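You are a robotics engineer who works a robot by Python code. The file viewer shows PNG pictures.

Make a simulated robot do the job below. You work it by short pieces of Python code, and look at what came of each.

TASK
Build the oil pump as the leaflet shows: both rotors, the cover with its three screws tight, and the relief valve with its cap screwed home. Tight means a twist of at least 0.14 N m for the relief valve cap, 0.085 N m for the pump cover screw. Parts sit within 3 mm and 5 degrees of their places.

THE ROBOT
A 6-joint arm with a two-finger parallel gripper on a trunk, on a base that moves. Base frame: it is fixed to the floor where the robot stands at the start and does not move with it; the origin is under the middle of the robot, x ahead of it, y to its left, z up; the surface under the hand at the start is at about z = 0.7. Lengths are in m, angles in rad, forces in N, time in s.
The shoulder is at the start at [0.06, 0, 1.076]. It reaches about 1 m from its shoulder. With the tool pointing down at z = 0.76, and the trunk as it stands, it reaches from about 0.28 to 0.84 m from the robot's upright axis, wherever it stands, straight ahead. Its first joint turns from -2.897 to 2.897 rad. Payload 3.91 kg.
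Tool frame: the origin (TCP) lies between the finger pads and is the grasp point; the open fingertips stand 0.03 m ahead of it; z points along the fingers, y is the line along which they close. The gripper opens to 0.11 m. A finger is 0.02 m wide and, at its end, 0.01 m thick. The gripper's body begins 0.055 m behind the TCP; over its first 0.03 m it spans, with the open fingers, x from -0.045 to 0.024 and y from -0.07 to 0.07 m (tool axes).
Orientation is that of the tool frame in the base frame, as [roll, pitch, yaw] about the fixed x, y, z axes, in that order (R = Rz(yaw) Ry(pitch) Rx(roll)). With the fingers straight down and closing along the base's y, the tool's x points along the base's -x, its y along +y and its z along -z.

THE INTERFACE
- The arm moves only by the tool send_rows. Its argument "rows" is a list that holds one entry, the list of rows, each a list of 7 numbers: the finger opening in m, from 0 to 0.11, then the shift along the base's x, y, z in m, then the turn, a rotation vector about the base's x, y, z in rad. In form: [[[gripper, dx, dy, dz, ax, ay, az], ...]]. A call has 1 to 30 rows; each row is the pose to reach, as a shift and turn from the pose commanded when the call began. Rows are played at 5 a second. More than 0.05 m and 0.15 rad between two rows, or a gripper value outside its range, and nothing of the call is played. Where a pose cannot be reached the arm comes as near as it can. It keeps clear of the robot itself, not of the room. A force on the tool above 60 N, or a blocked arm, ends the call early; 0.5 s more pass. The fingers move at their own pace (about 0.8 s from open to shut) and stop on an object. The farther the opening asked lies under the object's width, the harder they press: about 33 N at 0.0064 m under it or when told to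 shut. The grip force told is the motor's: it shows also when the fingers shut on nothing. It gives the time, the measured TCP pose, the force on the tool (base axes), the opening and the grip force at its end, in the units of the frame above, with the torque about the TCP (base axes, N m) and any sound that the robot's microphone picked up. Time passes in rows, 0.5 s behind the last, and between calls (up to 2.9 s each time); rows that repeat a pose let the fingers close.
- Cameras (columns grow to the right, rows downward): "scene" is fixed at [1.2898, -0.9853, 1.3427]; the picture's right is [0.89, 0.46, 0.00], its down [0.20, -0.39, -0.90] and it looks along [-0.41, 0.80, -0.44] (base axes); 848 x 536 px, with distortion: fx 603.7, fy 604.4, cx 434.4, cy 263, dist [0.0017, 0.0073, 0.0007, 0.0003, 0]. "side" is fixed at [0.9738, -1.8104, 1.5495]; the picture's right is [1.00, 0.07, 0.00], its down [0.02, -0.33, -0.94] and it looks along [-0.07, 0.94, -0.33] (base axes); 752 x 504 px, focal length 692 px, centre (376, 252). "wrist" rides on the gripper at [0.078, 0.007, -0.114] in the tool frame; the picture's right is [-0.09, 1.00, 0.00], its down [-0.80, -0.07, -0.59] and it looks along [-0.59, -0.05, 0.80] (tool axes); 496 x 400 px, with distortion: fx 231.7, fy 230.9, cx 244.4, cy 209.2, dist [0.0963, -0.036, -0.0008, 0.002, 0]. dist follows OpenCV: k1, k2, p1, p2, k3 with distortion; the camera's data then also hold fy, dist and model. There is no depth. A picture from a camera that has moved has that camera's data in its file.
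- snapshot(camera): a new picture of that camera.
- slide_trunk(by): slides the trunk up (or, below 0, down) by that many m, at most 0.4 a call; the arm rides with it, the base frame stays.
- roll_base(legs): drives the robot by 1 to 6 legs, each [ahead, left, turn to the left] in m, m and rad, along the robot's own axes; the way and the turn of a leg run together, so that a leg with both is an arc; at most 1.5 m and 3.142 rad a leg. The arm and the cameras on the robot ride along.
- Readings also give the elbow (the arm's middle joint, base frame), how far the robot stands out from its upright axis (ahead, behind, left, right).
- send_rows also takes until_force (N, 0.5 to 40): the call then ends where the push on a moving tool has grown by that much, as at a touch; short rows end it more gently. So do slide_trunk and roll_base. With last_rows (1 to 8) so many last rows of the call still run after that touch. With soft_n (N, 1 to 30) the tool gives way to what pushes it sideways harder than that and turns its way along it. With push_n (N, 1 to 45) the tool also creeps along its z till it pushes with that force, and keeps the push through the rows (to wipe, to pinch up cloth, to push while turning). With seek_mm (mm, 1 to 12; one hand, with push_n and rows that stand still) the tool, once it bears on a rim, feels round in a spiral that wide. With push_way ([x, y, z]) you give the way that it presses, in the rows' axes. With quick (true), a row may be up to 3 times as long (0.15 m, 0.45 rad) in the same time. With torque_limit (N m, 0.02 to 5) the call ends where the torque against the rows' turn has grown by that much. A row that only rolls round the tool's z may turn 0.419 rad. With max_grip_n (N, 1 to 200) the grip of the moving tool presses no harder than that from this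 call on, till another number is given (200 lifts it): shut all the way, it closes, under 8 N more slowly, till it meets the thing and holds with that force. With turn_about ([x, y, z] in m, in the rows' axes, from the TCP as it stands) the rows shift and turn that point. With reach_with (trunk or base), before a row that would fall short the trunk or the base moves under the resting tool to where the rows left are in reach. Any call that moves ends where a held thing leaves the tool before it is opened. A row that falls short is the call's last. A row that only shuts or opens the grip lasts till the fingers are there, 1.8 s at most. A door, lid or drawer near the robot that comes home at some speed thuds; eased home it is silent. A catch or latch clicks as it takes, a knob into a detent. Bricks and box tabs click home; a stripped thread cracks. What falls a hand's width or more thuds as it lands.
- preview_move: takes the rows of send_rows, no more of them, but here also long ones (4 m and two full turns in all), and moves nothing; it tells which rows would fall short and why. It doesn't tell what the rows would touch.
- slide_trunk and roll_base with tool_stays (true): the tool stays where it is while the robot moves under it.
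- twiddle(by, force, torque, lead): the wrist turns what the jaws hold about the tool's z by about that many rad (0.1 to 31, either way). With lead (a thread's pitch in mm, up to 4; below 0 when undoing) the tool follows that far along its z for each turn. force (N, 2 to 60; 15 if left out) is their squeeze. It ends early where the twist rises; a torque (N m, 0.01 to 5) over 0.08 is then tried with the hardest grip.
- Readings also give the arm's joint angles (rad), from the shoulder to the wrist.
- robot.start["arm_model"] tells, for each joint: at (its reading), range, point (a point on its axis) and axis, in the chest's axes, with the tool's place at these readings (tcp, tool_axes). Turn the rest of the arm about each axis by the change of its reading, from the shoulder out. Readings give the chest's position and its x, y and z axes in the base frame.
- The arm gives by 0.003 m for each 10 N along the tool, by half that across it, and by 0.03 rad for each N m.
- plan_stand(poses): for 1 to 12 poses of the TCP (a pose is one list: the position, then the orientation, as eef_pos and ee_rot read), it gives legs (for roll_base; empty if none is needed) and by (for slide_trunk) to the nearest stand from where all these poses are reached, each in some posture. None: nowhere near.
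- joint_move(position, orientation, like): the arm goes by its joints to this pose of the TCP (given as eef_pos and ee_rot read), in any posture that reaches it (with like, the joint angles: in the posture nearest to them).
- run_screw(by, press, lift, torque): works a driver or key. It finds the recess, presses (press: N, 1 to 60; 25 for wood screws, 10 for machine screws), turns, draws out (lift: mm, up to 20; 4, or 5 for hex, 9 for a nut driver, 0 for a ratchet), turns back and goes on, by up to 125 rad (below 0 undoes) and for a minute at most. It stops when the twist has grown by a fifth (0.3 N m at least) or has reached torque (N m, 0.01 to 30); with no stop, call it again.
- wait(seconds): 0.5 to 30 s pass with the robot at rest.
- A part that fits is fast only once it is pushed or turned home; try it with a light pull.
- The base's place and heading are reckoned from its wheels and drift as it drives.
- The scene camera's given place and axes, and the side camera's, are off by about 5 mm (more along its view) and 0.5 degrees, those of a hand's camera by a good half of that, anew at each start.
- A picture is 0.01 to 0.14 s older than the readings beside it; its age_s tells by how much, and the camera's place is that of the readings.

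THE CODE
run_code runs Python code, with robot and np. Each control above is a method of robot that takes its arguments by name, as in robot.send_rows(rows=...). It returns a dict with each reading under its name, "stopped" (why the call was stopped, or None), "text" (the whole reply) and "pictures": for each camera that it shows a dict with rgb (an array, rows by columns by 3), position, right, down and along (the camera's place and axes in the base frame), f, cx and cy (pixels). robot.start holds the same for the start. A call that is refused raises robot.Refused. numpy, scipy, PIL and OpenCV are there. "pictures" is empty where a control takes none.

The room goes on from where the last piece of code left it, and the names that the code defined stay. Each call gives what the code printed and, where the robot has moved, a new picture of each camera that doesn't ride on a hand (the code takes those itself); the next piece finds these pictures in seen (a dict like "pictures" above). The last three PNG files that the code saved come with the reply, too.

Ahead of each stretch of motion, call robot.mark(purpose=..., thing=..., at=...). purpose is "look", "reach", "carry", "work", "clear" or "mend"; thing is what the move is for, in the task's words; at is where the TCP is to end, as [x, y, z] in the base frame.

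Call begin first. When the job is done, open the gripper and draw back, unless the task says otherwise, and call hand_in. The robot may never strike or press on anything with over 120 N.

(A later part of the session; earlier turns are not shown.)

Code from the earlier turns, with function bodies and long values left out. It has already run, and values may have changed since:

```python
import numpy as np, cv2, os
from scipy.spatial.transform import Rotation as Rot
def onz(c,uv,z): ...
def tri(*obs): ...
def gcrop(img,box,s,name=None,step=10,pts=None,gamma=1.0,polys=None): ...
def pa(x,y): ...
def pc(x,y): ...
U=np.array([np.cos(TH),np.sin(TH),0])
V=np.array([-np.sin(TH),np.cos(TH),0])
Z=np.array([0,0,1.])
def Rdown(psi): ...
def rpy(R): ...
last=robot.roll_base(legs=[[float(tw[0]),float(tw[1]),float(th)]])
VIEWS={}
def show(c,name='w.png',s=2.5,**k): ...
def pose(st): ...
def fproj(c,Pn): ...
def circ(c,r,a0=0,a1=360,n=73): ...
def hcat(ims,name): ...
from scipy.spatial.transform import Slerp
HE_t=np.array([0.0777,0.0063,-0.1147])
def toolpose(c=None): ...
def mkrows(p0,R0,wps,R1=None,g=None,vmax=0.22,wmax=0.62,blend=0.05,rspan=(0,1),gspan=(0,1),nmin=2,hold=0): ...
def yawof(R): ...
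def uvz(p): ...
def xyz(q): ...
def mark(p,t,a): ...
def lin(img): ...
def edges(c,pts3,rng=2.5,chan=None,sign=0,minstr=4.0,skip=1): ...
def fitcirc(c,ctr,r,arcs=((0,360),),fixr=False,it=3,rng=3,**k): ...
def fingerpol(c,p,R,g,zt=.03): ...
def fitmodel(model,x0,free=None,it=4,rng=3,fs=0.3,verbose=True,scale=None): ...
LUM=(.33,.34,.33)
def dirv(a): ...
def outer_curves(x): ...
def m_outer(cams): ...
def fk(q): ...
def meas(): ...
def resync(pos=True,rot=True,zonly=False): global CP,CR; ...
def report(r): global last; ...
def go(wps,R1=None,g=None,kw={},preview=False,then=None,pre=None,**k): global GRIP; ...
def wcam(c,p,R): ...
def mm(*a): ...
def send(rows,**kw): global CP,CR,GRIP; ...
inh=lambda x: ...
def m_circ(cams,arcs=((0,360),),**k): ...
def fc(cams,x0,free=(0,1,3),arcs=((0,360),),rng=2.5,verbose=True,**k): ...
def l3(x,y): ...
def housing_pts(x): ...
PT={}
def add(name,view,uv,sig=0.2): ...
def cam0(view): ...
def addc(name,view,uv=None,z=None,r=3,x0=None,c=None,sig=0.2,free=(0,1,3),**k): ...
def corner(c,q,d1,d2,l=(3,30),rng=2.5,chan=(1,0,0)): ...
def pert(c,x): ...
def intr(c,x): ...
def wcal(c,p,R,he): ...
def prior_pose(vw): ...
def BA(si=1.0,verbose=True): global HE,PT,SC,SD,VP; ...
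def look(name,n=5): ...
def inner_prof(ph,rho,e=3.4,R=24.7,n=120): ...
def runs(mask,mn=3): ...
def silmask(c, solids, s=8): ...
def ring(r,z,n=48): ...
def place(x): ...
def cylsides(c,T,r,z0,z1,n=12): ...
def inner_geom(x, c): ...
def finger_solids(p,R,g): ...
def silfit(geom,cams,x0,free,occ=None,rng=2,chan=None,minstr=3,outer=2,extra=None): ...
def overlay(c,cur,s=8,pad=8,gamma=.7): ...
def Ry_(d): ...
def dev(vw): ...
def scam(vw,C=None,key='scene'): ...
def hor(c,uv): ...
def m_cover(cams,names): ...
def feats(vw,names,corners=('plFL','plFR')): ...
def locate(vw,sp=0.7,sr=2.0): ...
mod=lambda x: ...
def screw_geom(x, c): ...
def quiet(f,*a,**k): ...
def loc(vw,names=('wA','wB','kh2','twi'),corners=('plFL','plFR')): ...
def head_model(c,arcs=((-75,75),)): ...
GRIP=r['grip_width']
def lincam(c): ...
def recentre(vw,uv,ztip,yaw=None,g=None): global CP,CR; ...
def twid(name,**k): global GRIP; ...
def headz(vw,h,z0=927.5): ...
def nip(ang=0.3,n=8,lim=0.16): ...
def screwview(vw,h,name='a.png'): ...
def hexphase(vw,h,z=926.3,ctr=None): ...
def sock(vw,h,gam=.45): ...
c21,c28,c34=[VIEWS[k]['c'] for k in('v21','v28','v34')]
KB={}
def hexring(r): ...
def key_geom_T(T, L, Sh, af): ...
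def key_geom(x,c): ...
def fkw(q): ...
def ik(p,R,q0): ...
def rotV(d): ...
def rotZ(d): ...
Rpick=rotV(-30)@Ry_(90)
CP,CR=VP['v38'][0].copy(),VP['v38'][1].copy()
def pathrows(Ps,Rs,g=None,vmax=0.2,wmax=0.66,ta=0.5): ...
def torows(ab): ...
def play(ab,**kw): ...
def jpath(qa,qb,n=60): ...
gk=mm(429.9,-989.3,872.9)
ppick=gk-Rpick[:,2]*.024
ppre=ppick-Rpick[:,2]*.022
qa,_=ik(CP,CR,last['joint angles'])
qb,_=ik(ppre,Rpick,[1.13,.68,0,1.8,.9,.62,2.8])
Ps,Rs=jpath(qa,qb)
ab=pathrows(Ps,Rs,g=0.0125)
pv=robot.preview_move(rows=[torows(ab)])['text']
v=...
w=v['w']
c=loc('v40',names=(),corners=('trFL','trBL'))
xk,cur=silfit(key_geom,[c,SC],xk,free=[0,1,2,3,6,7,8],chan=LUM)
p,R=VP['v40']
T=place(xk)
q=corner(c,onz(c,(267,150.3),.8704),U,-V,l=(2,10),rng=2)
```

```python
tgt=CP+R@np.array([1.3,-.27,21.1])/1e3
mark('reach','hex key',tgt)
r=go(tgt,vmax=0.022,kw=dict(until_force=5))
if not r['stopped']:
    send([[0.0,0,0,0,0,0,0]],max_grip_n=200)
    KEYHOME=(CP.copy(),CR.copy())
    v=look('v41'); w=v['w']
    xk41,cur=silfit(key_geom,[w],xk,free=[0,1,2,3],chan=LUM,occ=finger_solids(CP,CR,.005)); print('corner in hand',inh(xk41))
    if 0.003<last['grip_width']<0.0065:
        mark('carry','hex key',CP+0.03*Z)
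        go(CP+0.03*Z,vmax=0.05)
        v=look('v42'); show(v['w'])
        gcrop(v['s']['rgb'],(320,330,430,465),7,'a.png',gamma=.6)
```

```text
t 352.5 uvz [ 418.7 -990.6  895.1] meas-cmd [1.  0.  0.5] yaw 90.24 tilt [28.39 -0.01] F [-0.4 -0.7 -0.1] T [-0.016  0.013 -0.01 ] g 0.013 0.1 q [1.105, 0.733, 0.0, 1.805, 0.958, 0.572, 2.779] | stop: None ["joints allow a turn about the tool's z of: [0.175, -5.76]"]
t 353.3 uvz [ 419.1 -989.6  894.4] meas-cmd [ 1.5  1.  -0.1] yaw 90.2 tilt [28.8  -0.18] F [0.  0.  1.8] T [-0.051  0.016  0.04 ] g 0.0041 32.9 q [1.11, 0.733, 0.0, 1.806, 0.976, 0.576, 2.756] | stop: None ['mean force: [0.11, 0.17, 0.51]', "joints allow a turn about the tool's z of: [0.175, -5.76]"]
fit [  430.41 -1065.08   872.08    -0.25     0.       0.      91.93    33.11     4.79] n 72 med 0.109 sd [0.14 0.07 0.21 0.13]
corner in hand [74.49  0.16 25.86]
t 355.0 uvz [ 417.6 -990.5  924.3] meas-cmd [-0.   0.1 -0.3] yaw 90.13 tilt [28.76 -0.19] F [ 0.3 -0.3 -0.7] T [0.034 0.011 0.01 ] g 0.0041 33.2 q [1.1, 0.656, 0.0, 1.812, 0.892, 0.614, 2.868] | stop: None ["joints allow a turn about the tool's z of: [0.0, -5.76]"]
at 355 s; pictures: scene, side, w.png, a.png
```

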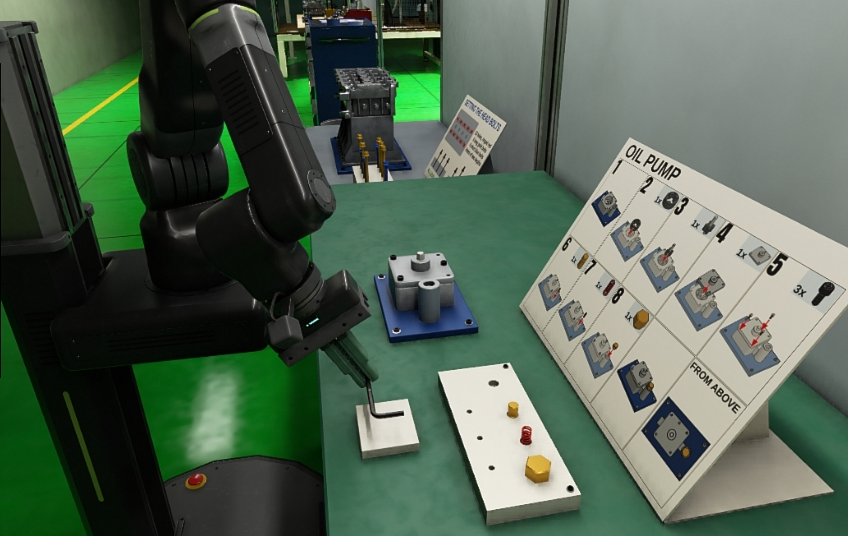

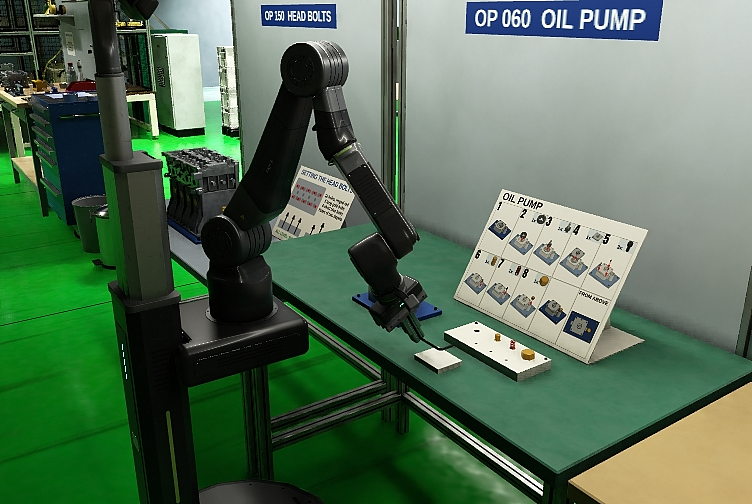

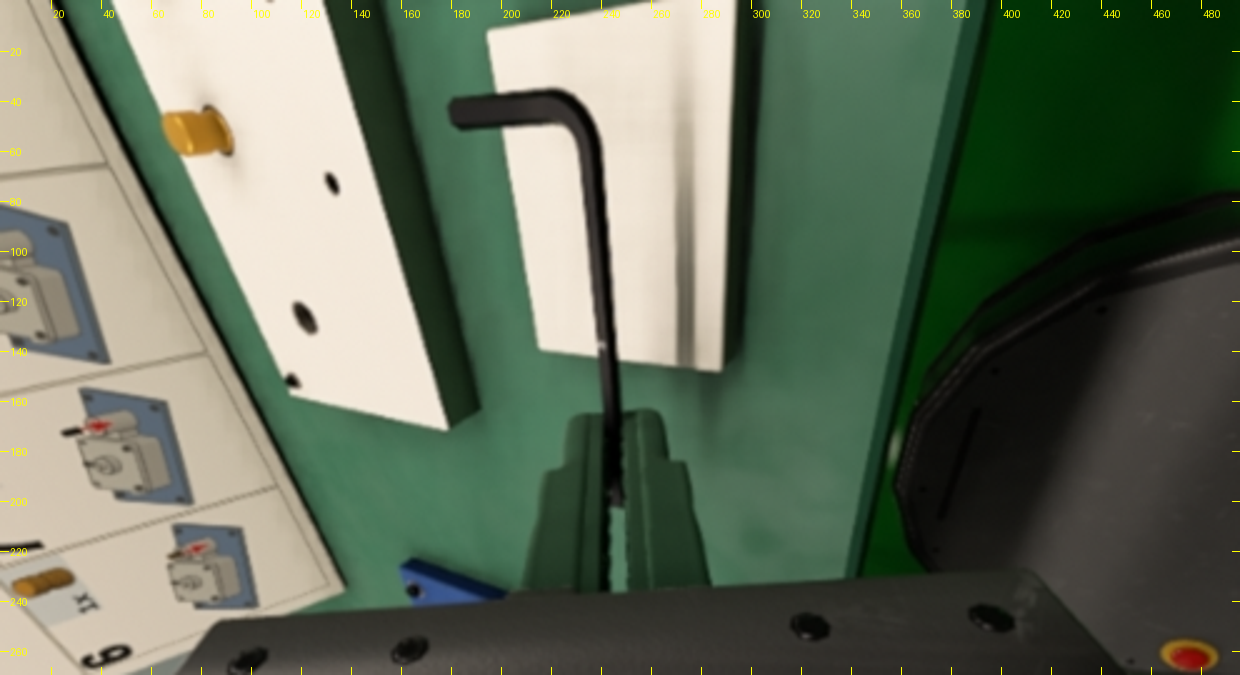

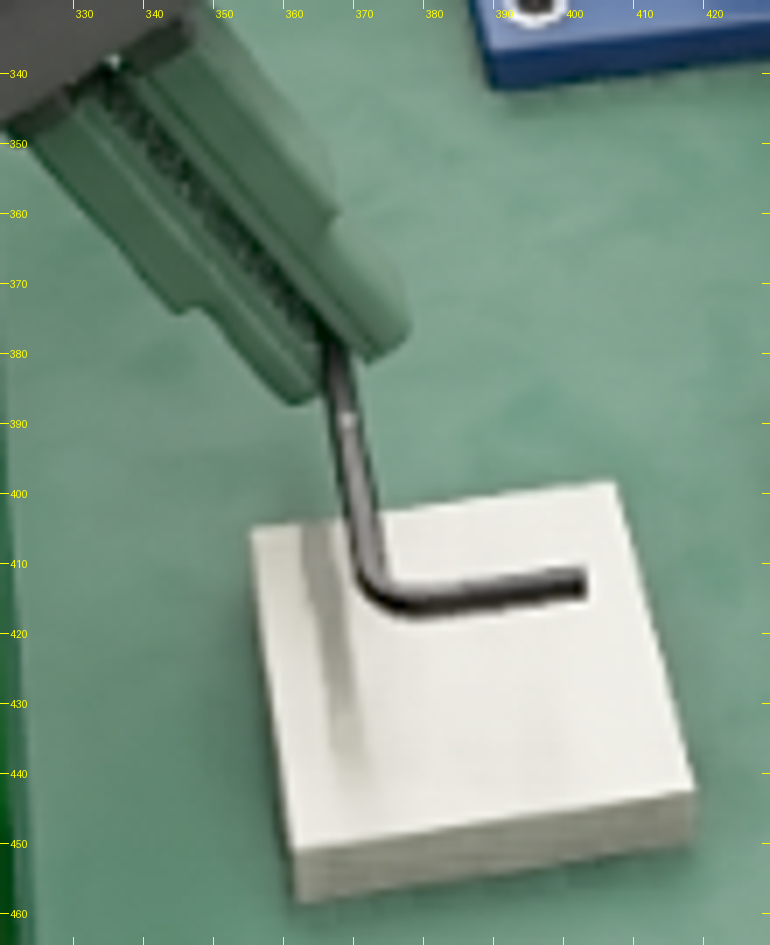

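```python
w=VIEWS['v42']['w']
for nm,d1,d2 in (('kbBR',-U,V),('kbBL',-U,-V)): add(nm,'v42',corner(w,mm(PT[nm]),d1,d2,l=(3,12),rng=3),.4)
c=loc('v42',names=(),corners=('trFL','trBL')); s_=scam('v42'); p,R=VP['v42']
x0=xk.copy(); x0[2]+=30
xk42,cur=silfit(key_geom,[c,s_],x0,free=[0,1,2,3,4,5],chan=LUM,occ=finger_solids(p,R,.005))
T=place(xk42); KO=R.T@(T([0,0,0])-p); KR=R.T@(T(np.eye(3))-T([0,0,0])).T*1e3
print('corner',KO*1e3,'axes',KR.round(3)); KTIP=KO+KR[:,0]*.0331; print('tip',KTIP*1e3)
def usepose(uv,ztip,d):
    Kw=rotZ(d)@np.array([-Z,V,U]).T      # short arm down, long arm along V turned by d
    R=Kw@KR.T; return mm(*uv,ztip)-R@KTIP,R
SOCK={'h1':np.array([500.8,-713.3]),'h2':np.array([501.4,-787.15]),'h3':np.array([576.15,-749.65])}
PH={'h1':20.5,'h2':20.7,'h3':16.5}
pb,Rb=usepose(SOCK['h1'],934,PH['h1'])
qa,_=ik(CP,CR,last['joint angles']); qb,_=ik(pb,Rb,[-.27,.87,0,1.6,-.07,1.67,-1.6]); print(qa.round(2),qb.round(2))
def transfer(qa,qb,pa,pb,h=.11,n=160):
    Ps,Rs=[],[];
    for t in np.linspace(0,1,n):
        s=np.clip(t/0.97,0,1); s=s-0.06*np.sin(2*np.pi*s)
        a,b=fkw(qa+(qb-qa)*s); Rs.append(b)
        e=t*t*(3-2*t); Ps.append(pa+(pb-pa)*e+Z*h*np.sin(np.pi*t)**0.9)
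    return Ps,Rs
def checkpath(Ps,Rs,q0,step=10):
    q=np.array(q0)
    for p,R in list(zip(Ps,Rs))[::step]+[(Ps[-1],Rs[-1])]:
        q,e=ik(p,R,q); body=[p+R@[x,y,-.055] for x in(-.045,.024) for y in(-.07,.07)]; lb=min(body,key=lambda a:a[2])
        print(q.round(2),'tip',(uvz(p+R@KTIP)*1e3).round(0),'fing',(uvz(p+R@[0,0,.03])*1e3).round(0),'body',(uvz(lb)*1e3).round(0),'cam',(uvz(p+R@HE_t)*1e3).round(0),'wr',(uvz(p-R[:,2]*.205)*1e3).round(0))
Ps,Rs=transfer(qa,qb,CP,pb,h=.08); checkpath(Ps,Rs,qa)
ab=pathrows(Ps,Rs,wmax=.7); print(len(ab)); print(robot.preview_move(rows=[torows(ab[1::2][:29]+ab[-1:])])['text'])
```

```text
cost 6.8 v42 true-cmd [-0.26  1.2  -0.05] [-0.13 -0.09  0.07]
TCP [ 417.35 -989.39  924.51] tips [ 432.39 -989.43  898.55] tilt [28.73 -0.07]
fit [  429.52 -1065.4    903.14    -0.09    -0.06    -0.39    91.93    33.11     4.79] n 236 med 0.126 sd [0.06 0.04 0.13 0.1  0.26 0.16]
corner [75.9742  0.3479 24.6864] axes [[ 0.003 -1.     0.009]
 [-0.866 -0.007 -0.5  ]
 [ 0.5   -0.006 -0.866]]
tip [ 76.0683 -28.308   41.2525]
[1.1  0.66 0.   1.81 0.88 0.62 2.88] [-0.29  0.85  0.    1.64 -0.07  1.69 -1.62]
[1.1  0.66 0.   1.81 0.88 0.62 2.88] tip [  463. -1067.   903.] fing [ 433. -991.  899.] body [ 329. -946.  937.] cam [  355. -1068.  1021.] wr [ 315. -991. 1102.]
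[1.09 0.63 0.   1.78 0.78 0.73 2.73] tip [  482. -1049.   926.] fing [ 433. -984.  918.] body [ 322. -966.  955.] cam [  378. -1072.  1045.] wr [  319. -1002.  1122.]
[1.07 0.59 0.   1.76 0.7  0.84 2.54] tip [  500. -1017.   947.] fing [ 435. -970.  935.] body [ 322. -983.  971.] cam [  406. -1062.  1068.] wr [  327. -1008.  1140.]
[1.03 0.57 0.   1.74 0.63 0.94 2.31] tip [ 514. -971.  968.] fing [ 437. -950.  951.] body [ 334. -997.  986.] cam [  435. -1037.  1090.] wr [  341. -1008.  1157.]
[0.98 0.54 0.   1.73 0.56 1.06 2.02] tip [ 518. -913.  987.] fing [ 440. -924.  966.] body [  361. -1006.  1001.] cam [ 464. -997. 1111.] wr [  362. -1004.  1173.]
[0.9  0.52 0.   1.72 0.49 1.17 1.68] tip [ 505. -848. 1004.] fing [ 442. -894.  979.] body [  405. -1002.  1015.] cam [ 484. -945. 1130.] wr [ 391. -994. 1186.]
[0.8  0.52 0.   1.71 0.42 1.28 1.3 ] tip [ 473. -791. 1020.] fing [ 444. -862.  991.] body [ 461. -974. 1027.] cam [ 489. -887. 1147.] wr [ 427. -977. 1195.]
[0.67 0.52 0.   1.7  0.34 1.38 0.9 ] tip [ 431. -755. 1033.] fing [ 446. -829. 1000.] body [ 515. -918. 1038.] cam [ 481. -837. 1161.] wr [ 470. -949. 1201.]
[0.53 0.53 0.   1.69 0.27 1.47 0.49] tip [ 393. -746. 1042.] fing [ 447. -796. 1007.] body [ 550. -841. 1049.] cam [ 468. -805. 1170.] wr [ 515. -910. 1202.]
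[0.38 0.55 0.   1.69 0.2  1.54 0.09] tip [ 376. -755. 1046.] fing [ 449. -765. 1012.] body [ 481. -875. 1044.] cam [ 465. -790. 1174.] wr [ 557. -862. 1198.]
[ 0.23  0.58  0.    1.68  0.15  1.6  -0.29] tip [ 382. -767. 1043.] fing [ 452. -736. 1014.] body [ 531. -824. 1030.] cam [ 478. -781. 1170.] wr [ 593. -806. 1189.]
[ 0.09  0.61  0.    1.67  0.1   1.65 -0.62] tip [ 405. -771. 1033.] fing [ 455. -710. 1013.] body [ 563. -760. 1015.] cam [ 503. -770. 1159.] wr [ 620. -750. 1177.]
[-0.03  0.66  0.    1.66  0.05  1.69 -0.9 ] tip [ 433. -764. 1018.] fing [ 459. -687. 1009.] body [ 578. -697. 1001.] cam [ 534. -751. 1141.] wr [ 638. -697. 1161.]
[-0.13  0.71  0.    1.65  0.02  1.71 -1.15] tip [ 460. -750.  999.] fing [ 463. -668. 1003.] body [ 579. -643.  988.] cam [ 563. -728. 1119.] wr [ 650. -650. 1144.]
[-0.21  0.76  0.    1.64 -0.02  1.72 -1.36] tip [ 480. -733.  978.] fing [ 466. -654.  993.] body [ 572. -602.  975.] cam [ 587. -703. 1093.] wr [ 657. -612. 1124.]
[-0.27  0.81  0.    1.64 -0.06  1.72 -1.55] tip [ 496. -719.  954.] fing [ 469. -646.  980.] body [ 560. -573.  962.] cam [ 605. -682. 1065.] wr [ 659. -582. 1102.]
[-0.29  0.85  0.    1.64 -0.07  1.69 -1.62] tip [ 501. -713.  934.] fing [ 469. -644.  964.] body [ 579. -627.  946.] cam [ 611. -673. 1042.] wr [ 659. -571. 1082.]
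48
every row is in reach
at 355 s; pictures: scene, side
```

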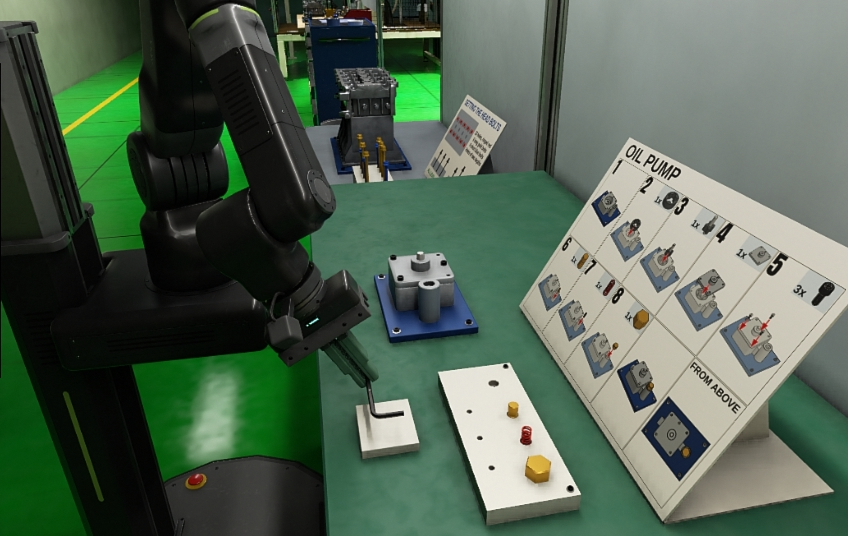

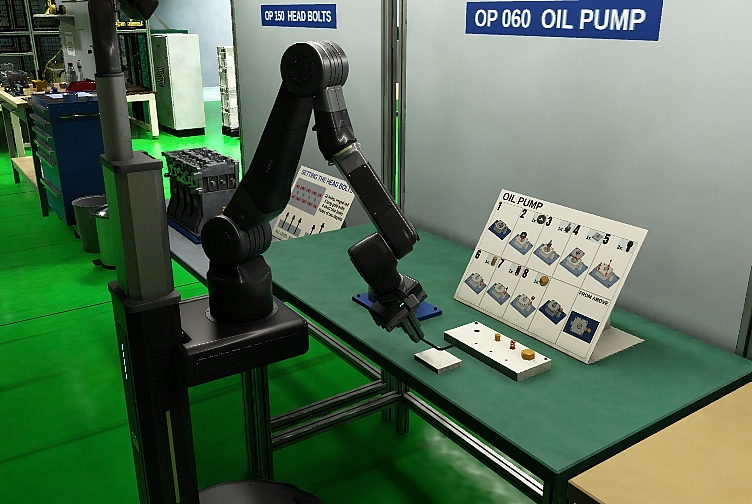

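```python
pb,Rb=usepose(SOCK['h1'],932.5,PH['h1'])
Ps,Rs=transfer(qa,qb,CP,pb,h=.055); Rs[-1]=Rb; Rs[0]=CR
ab=pathrows(Ps,Rs,wmax=1.22,ta=.7); print(len(ab))
mark('carry','hex key',pb)
play(ab,quick=True)
v=look('v43'); show(v['w'])
gcrop(v['s']['rgb'],(330,190,470,300),8,'a.png',gamma=.6)
```

```text
30
t 362.0 uvz [ 495.5 -634.9  979.1] meas-cmd [ 1.9 -0.2  1.2] yaw 111.15 tilt [-46.31 -17.9 ] F [-0.8  0.1 -0.1] T [0.006 0.008 0.02 ] g 0.0041 32.4 q [-0.29, 0.855, 0.0, 1.637, -0.077, 1.695, -1.623] | stop: None ["joints allow a turn about the tool's z of: [4.538, -1.222]"]
at 362 s; pictures: scene, side, w.png, a.png
```

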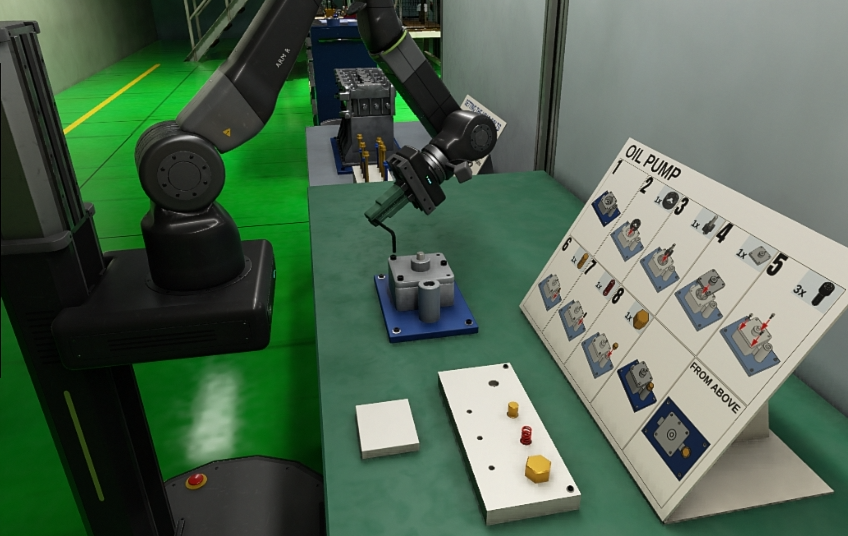

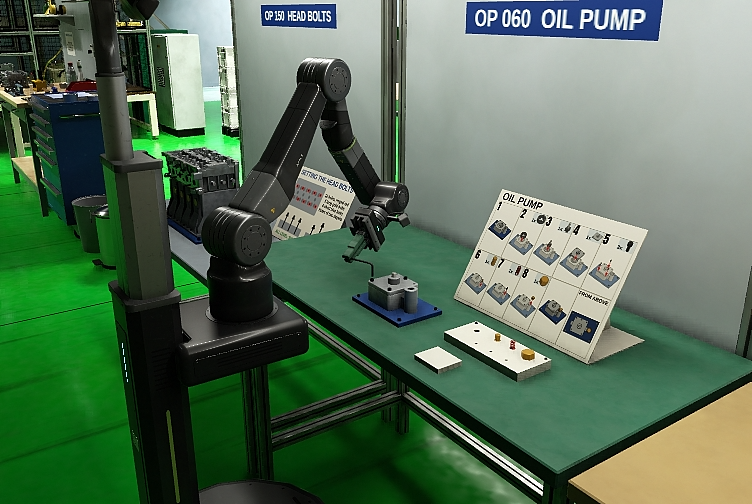

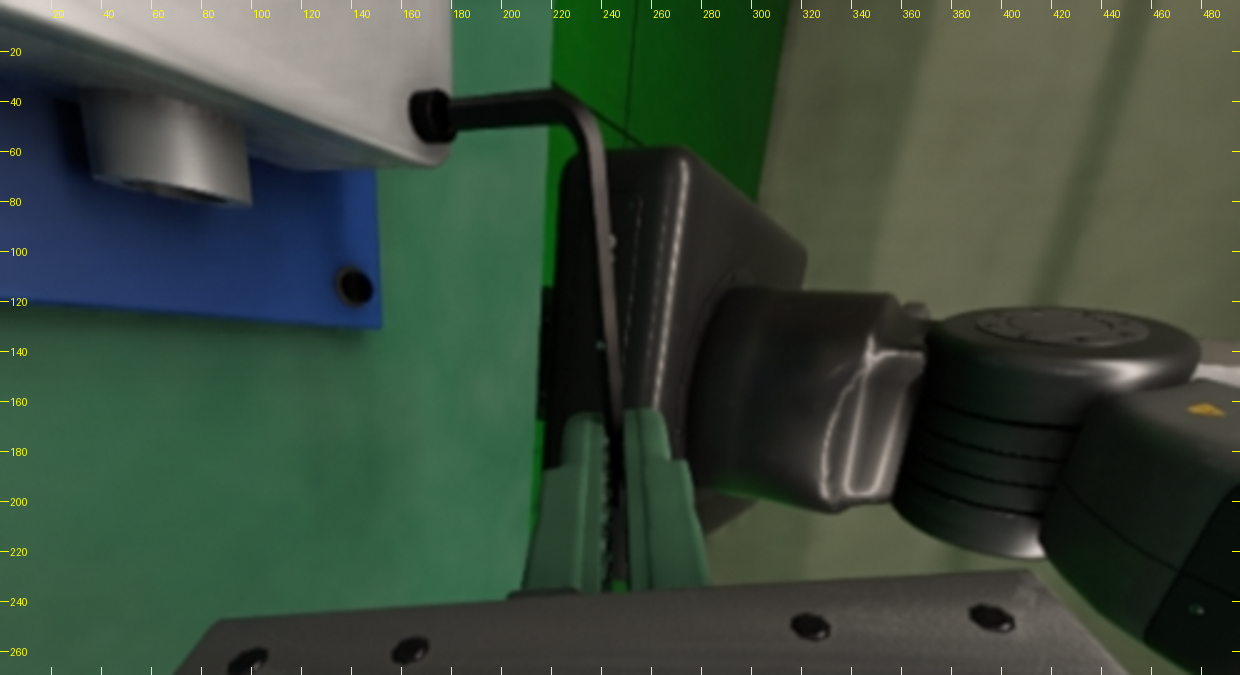

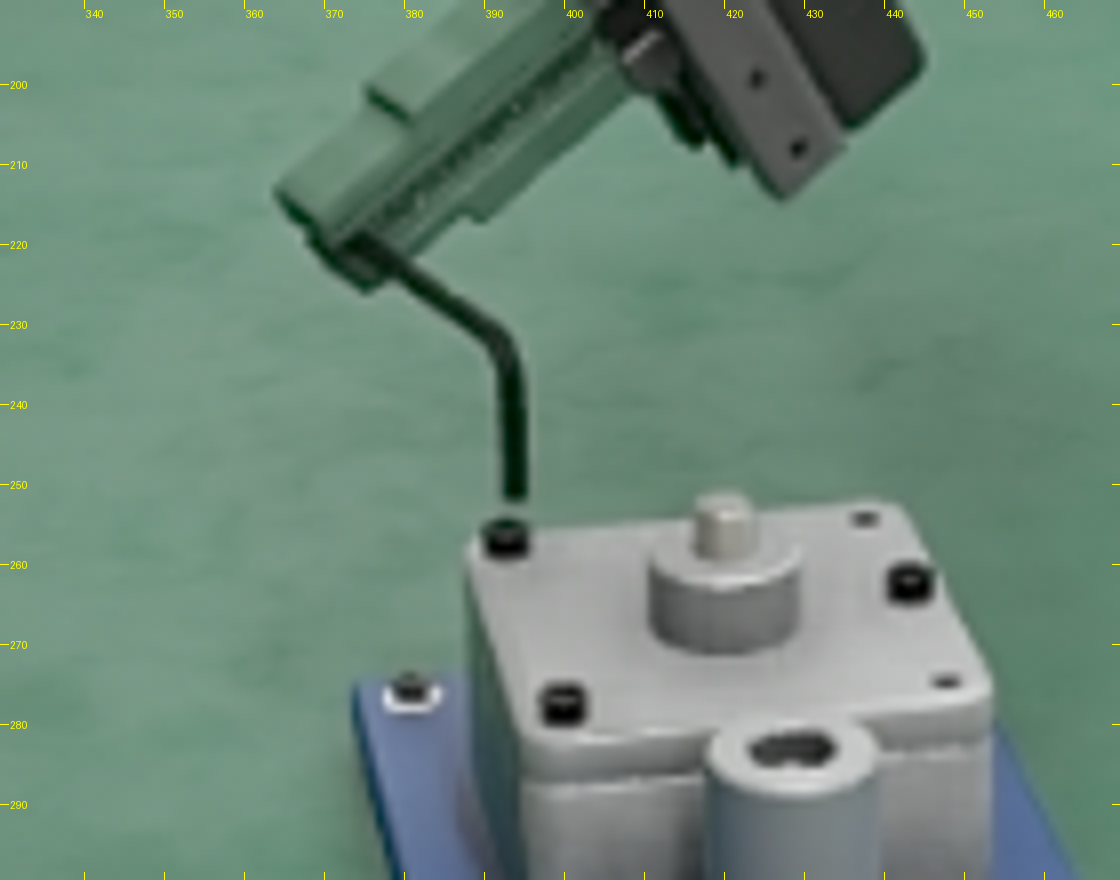

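```python
def head_geom(x,c):
    T=place(np.r_[x[:3],0,0,0]); sol=[(T(ring(x[3],0)),T(ring(x[3],-x[4])))]
    return sol,[sol[0][0],sol[0][1]]+cylsides(c,T,x[3],-.3,-x[4]+.3)
def keyoff(vw,h,name='a.png'):
    v=VIEWS[vw]; p,R=prior_pose(vw); w=wcal(v['wrist'],p,R,HE); s_=scam(vw)
    def kg(x,c):
        T=lambda L:p+mm(x[:3])+(KO+np.asarray(L,float)@KR.T/1e3)@R.T
        sol,cur=key_geom_T(T,92,33.1,x[3]); return sol,cur
    def kgs(x,c):
        sol,cur=kg(x,c); return sol,cur[6:12]+cur[18:]
    hs=[*SOCK[h],926.3,4.25,5]
    ks=kg([0,0,0,5],w)[0]
    # wrist: screw and key, both across the view (along the long arm)
    e1=uvz(R@KR[:,1]); e1[2]=0; e1/=np.linalg.norm(e1)
    hg=lambda x,c:head_geom(np.r_[np.array(hs[:3])+x[0]*e1+[0,0,x[1]],x[2],5],c)
    a,cw=silfit(hg,[w],[0,0,4.25],free=[0,1,2],chan=LUM,occ=ks,rng=3)
    b,cw2=silfit(lambda x,c:kgs(np.r_[x[0]*e1,x[1]],c),[w],[0,4.8],free=[0,1],chan=LUM,occ=hg(a,w)[0])
    # scene: the same across its view
    d=uvz(mm(hs[:3])-s_['position']); e2=np.array([d[1],-d[0],0]); e2/=np.linalg.norm(e2)
    sr=scam('v40') if h!='x' else s_
    a2,cs=silfit(lambda x,c:head_geom(np.r_[np.array(hs[:3])+x[0]*e2+[0,0,x[1]],x[2],5],c),[sr],[0,0,4.25],free=[0,1,2],chan=LUM,rng=1.5)
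    def kg2(x,c):
        sol,cur=kg(np.r_[x[0]*e2+[0,0,x[1]],x[2]],c); return sol,[q[:22] for q in cur[:6]]+cur[6:12]+cur[18:]
    b2,cs2=silfit(kg2,[s_],[0,0,4.8],free=[0,1,2],chan=LUM,occ=head_geom(np.array(hs),s_)[0],rng=1.6)
    off=np.linalg.solve(np.array([e1[:2],e2[:2]]),[b[0]-a[0],b2[0]-a2[0]])
    tip=uvz(p+R@KTIP)*1e3
    off=off+tip[:2]-SOCK[h]
    print('key minus socket',off.round(2),'tip above head',round(tip[2]+b2[1]-926.3-a2[1],2),'by wrist',round(tip[2]-926.3-a[1],2),'d',round(np.degrees(np.arctan2(e1[1],e1[0]))-90,1))
    hcat([overlay(w,cw+cw2,9,gamma=.5),overlay(s_,[(s_,q,k) for _,q,k in cs]+cs2,14,gamma=.6)],name)
    return off,tip[2]+b2[1]-926.3-a2[1]
off,hz=keyoff('v43','h1')
```

```text
fit [-0.27  1.82  4.68] n 67 med 0.042 sd [0.02 0.06 0.02]
fit [0.05 4.84] n 40 med 0.076 sd [0.02 0.04]
fit [-0.35  0.57  4.87] n 86 med 0.066 sd [0.08 0.1  0.08]
fit [0.73 0.14 4.69] n 95 med 0.071 sd [0.09 0.12 0.11]
key minus socket [2.33 0.61] tip above head 6.61 by wrist 5.21 d 20.6
at 362 s; pictures: a.png
```

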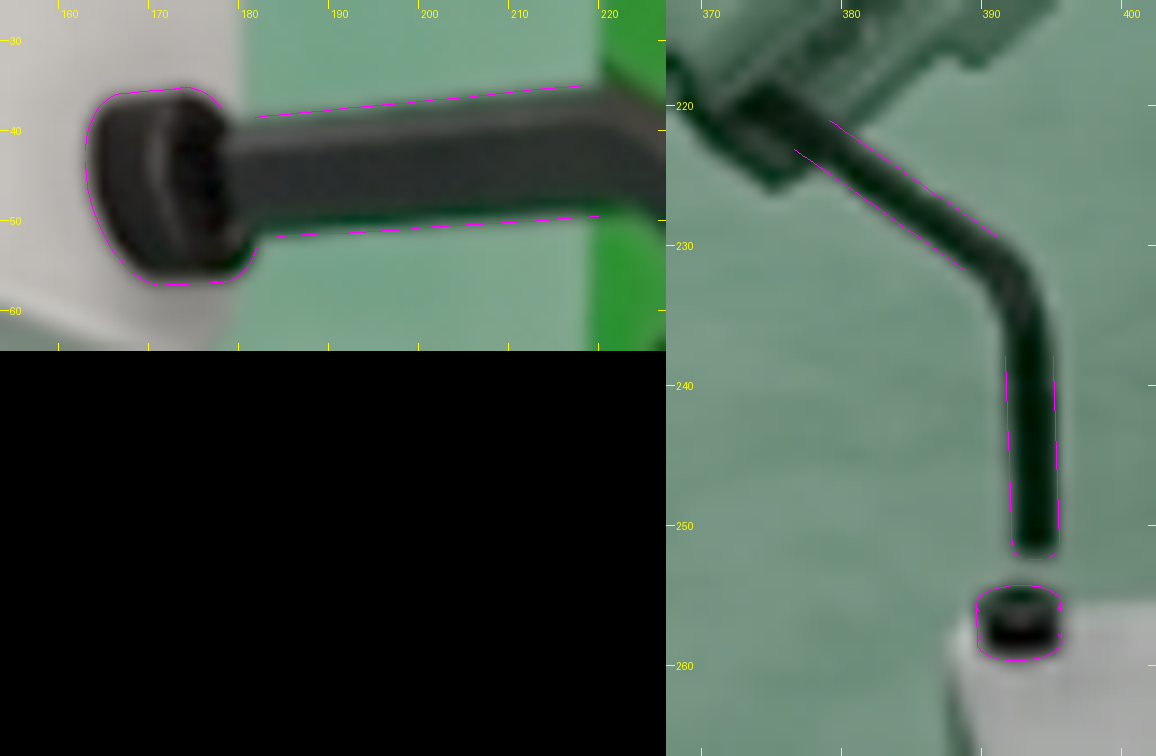

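```python
mark('carry','hex key',CP+mm(-off[0],-off[1],-hz-2.5))
go(CP+mm(-off[0],-off[1],-(hz-2.0)),vmax=0.012)
v=look('v44'); off,hz=keyoff('v44','h1')
```

```text
t 363.2 uvz [ 491.5 -635.5  973.3] meas-cmd [ 0.2 -0.2  0. ] yaw 111.15 tilt [-46.31 -17.9 ] F [0.  0.4 0.2] T [-0.011  0.034  0.   ] g 0.0041 32.7 q [-0.291, 0.862, 0.0, 1.649, -0.077, 1.677, -1.621] | stop: None ["joints allow a turn about the tool's z of: [4.538, -1.396]"]
fit [-0.62  1.4   4.67] n 65 med 0.06 sd [0.02 0.06 0.02]
fit [0.05 4.84] n 37 med 0.067 sd [0.02 0.04]
fit [-0.35  0.57  4.87] n 86 med 0.066 sd [0.08 0.1  0.08]
fit [0.17 0.49 4.8 ] n 81 med 0.094 sd [0.09 0.14 0.11]
key minus socket [-1.5   0.16] tip above head 1.66 by wrist 0.33 d 20.6
at 363 s; pictures: scene, side, a.png
```

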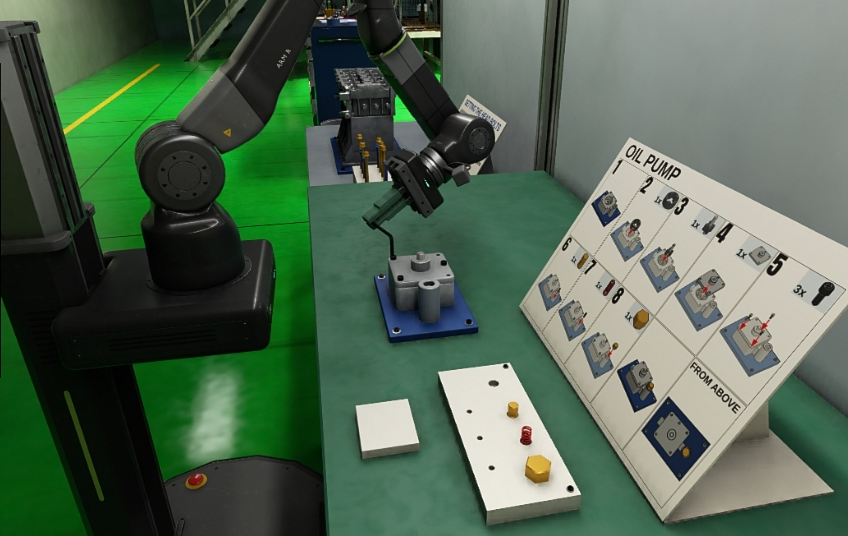

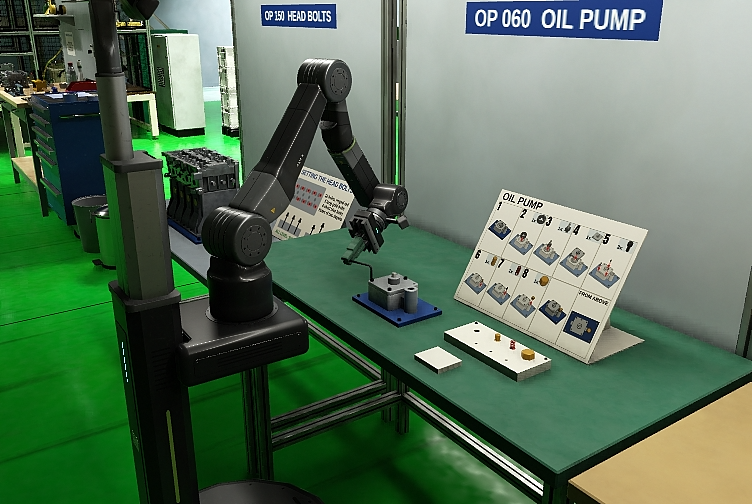

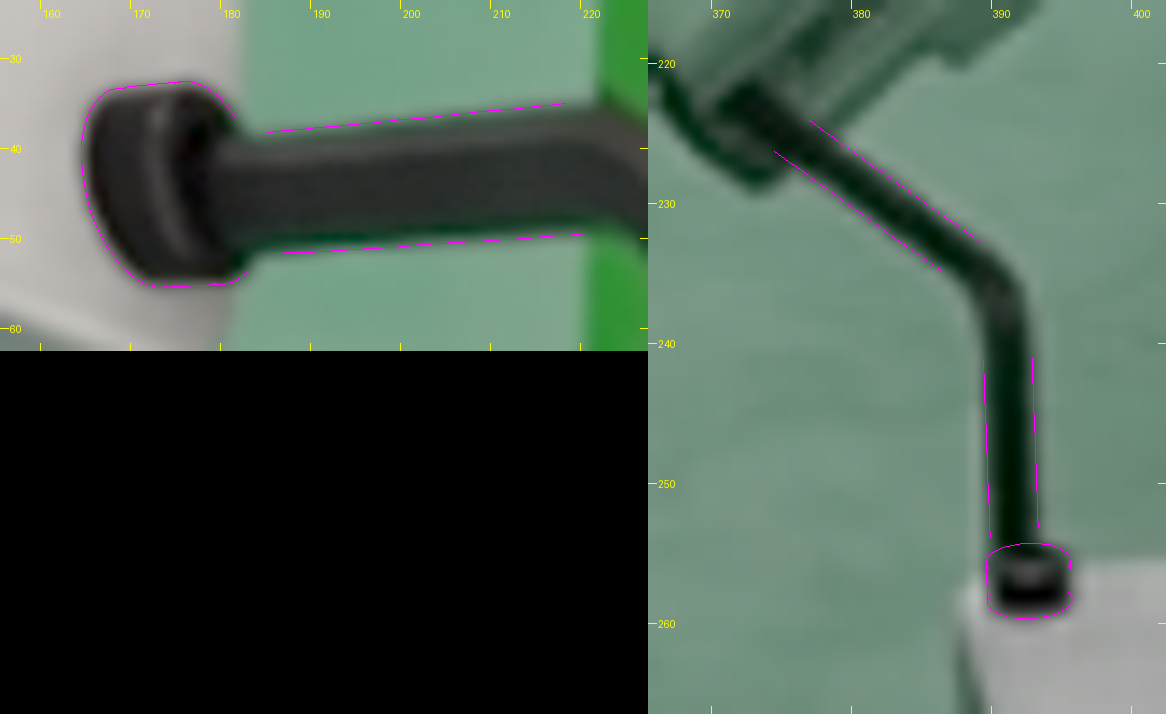

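```python
go(CP+mm(1.2,-.15,-.5),vmax=0.008)
v=look('v45'); off,hz=keyoff('v45','h1')
```

```text
t 363.8 uvz [ 492.9 -634.7  973.1] meas-cmd [0.4 0.8 0.4] yaw 111.16 tilt [-46.28 -17.94] F [ 0.5 -0.  -0.1] T [-0.014 -0.002 -0.01 ] g 0.0041 32.4 q [-0.291, 0.864, 0.0, 1.646, -0.077, 1.677, -1.621] | stop: None ["joints allow a turn about the tool's z of: [4.538, -1.222]"]
fit [-0.72  1.39  4.7 ] n 63 med 0.067 sd [0.02 0.06 0.02]
fit [0.05 4.84] n 35 med 0.058 sd [0.02 0.04]
fit [-0.35  0.57  4.87] n 86 med 0.066 sd [0.08 0.1  0.08]
fit [-0.02  0.28  4.52] n 78 med 0.051 sd [0.09 0.13 0.11]
key minus socket [-0.33  0.57] tip above head 1.19 by wrist 0.1 d 20.6
at 364 s; pictures: scene, side, a.png
```

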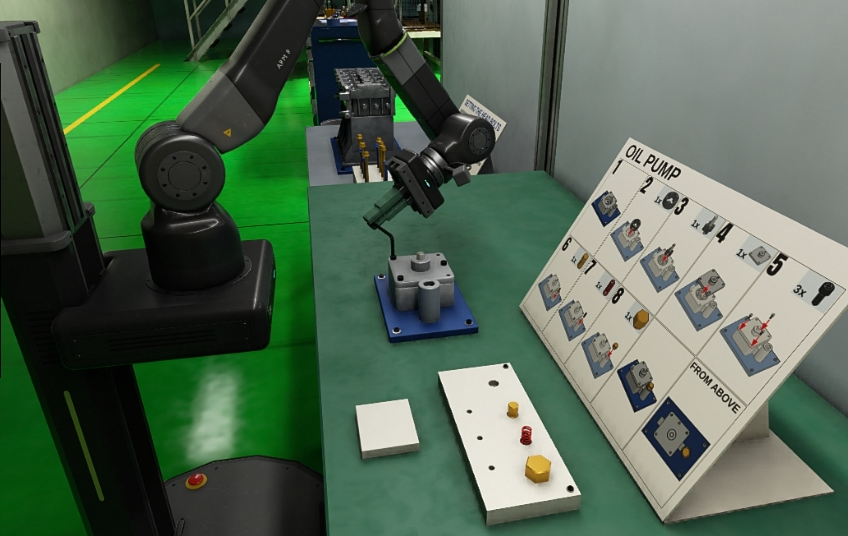

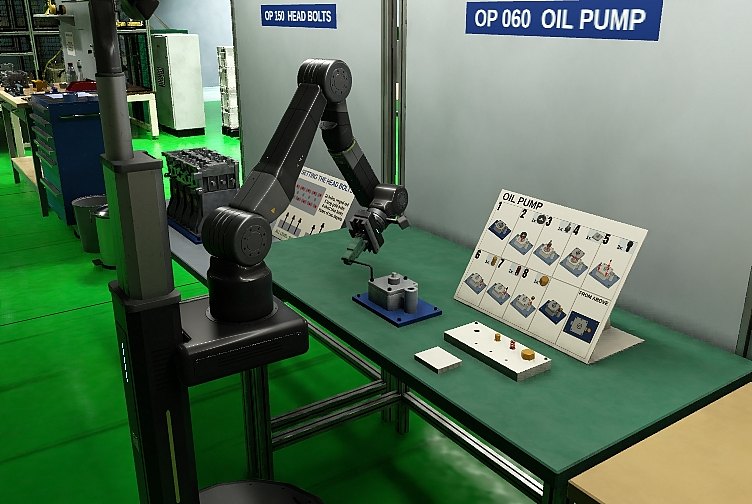

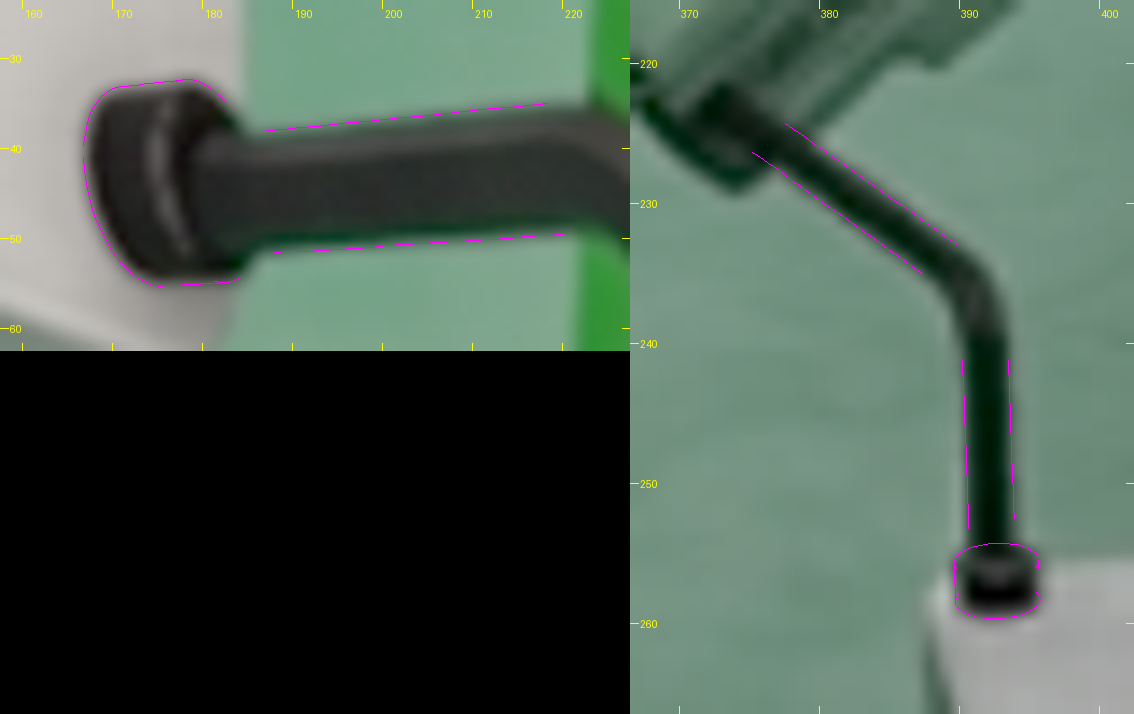

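```python
r=go([CP+mm(.3,-.55,-.2),CP+mm(.3,-.55,-4.4)],vmax=0.003,blend=0.0002,kw=dict(until_force=2.5))
v=look('v46'); off,hz=keyoff('v46','h1')
```

```text
t 365.6 uvz [ 493.5 -635.9  973. ] meas-cmd [0.6 0.1 4.6] yaw 111.21 tilt [-46.31 -18.  ] F [ 1.  -0.  -0.6] T [-0.006 -0.008  0.   ] g 0.0041 33.4 q [-0.29, 0.866, 0.0, 1.646, -0.079, 1.676, -1.621] | stop: stopped in row 6: the force on the tool changed by as much as was asked; the commanded pose now lies on the row's line, as far along as the tool got ["joints allow a turn about the tool's z of: [4.538, -1.222]", "stopped in row 6: the force on the tool changed by as much as was asked; the commanded pose now lies on the row's line, as far along as the tool got"]
fit [-0.85  1.48  4.72] n 64 med 0.106 sd [0.02 0.07 0.02]
fit [0.02 4.85] n 34 med 0.074 sd [0.02 0.04]
fit [-0.35  0.57  4.87] n 86 med 0.066 sd [0.08 0.1  0.08]
fit [-0.64 -0.86  4.72] n 76 med 0.059 sd [0.11 0.14 0.12]
key minus socket [-0.17 -0.52] tip above head 0.24 by wrist 0.19 d 20.7
at 366 s; pictures: scene, side, a.png
```

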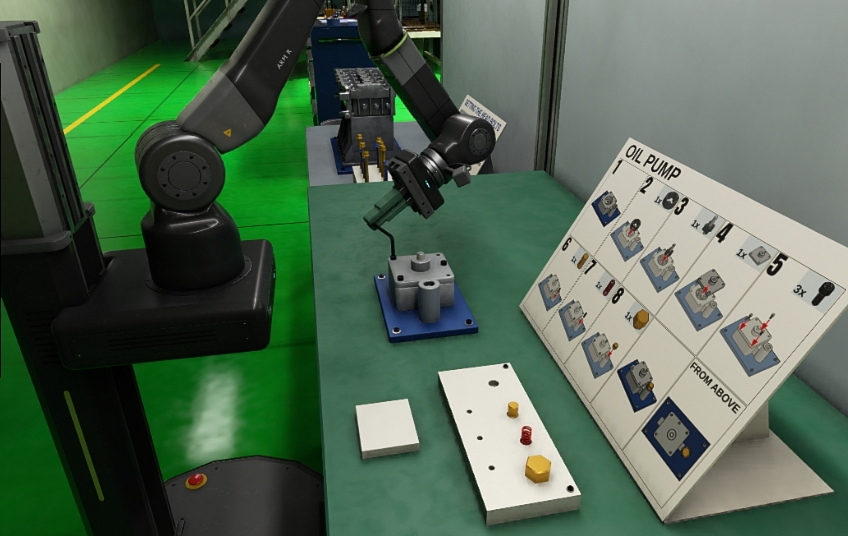

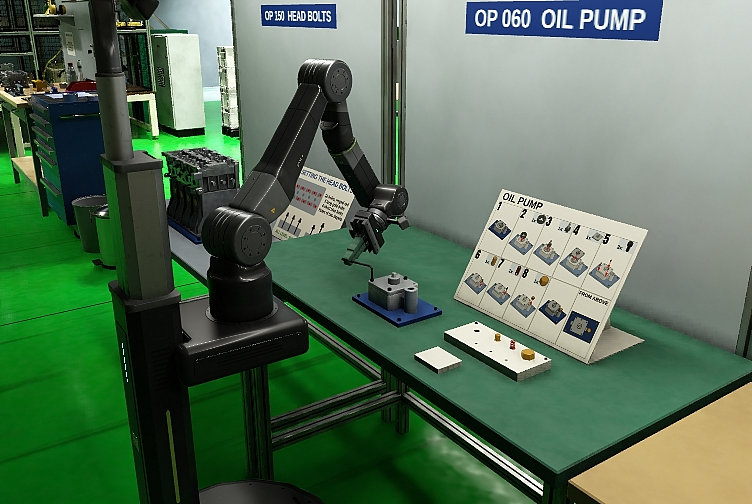

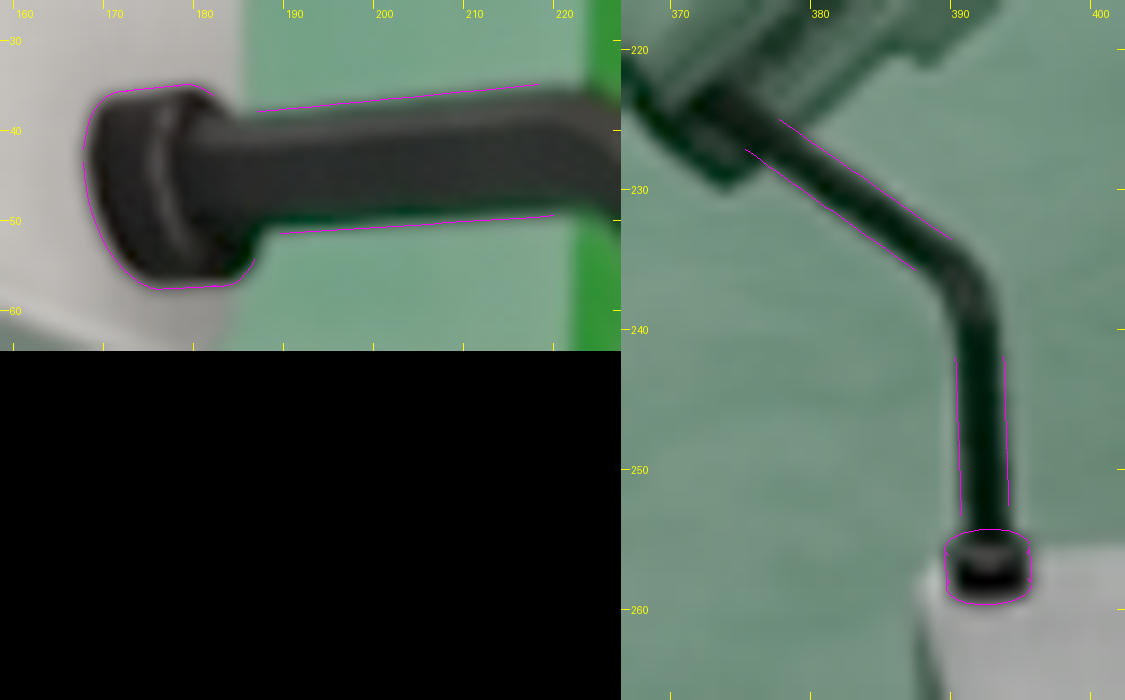

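```python
def rel(pts,**kw): return send([[0.0,*map(float,mm(*q)),0,0,0] for q in pts],**kw)
r=rel([(.05,.15,-.4),(.1,.3,-.7),(.17,.45,-.9),(.2,.55,-1.1),(.2,.55,-1.3)])
v=look('v47'); off,hz=keyoff('v47','h1')
```

```text
t 366.7 uvz [ 492.8 -634.6  972.3] meas-cmd [-0.9  0.8  0.6] yaw 111.37 tilt [-46.29 -18.1 ] F [-1.  -0.4  1.1] T [-0.187  0.022 -0.06 ] g 0.0041 32.8 q [-0.293, 0.869, 0.0, 1.642, -0.079, 1.677, -1.623] | stop: None ["joints allow a turn about the tool's z of: [4.538, -1.396]"]
fit [-0.41  2.15  4.7 ] n 64 med 0.067 sd [0.02 0.06 0.02]
fit [-0.05  4.83] n 32 med 0.066 sd [0.02 0.04]
fit [-0.35  0.57  4.87] n 86 med 0.066 sd [0.08 0.1  0.08]
fit [ 0.05 -0.29  4.81] n 78 med 0.068 sd [0.1  0.14 0.11]
key minus socket [0.29 0.22] tip above head -0.19 by wrist -1.47 d 20.8
at 367 s; pictures: scene, side, a.png
```

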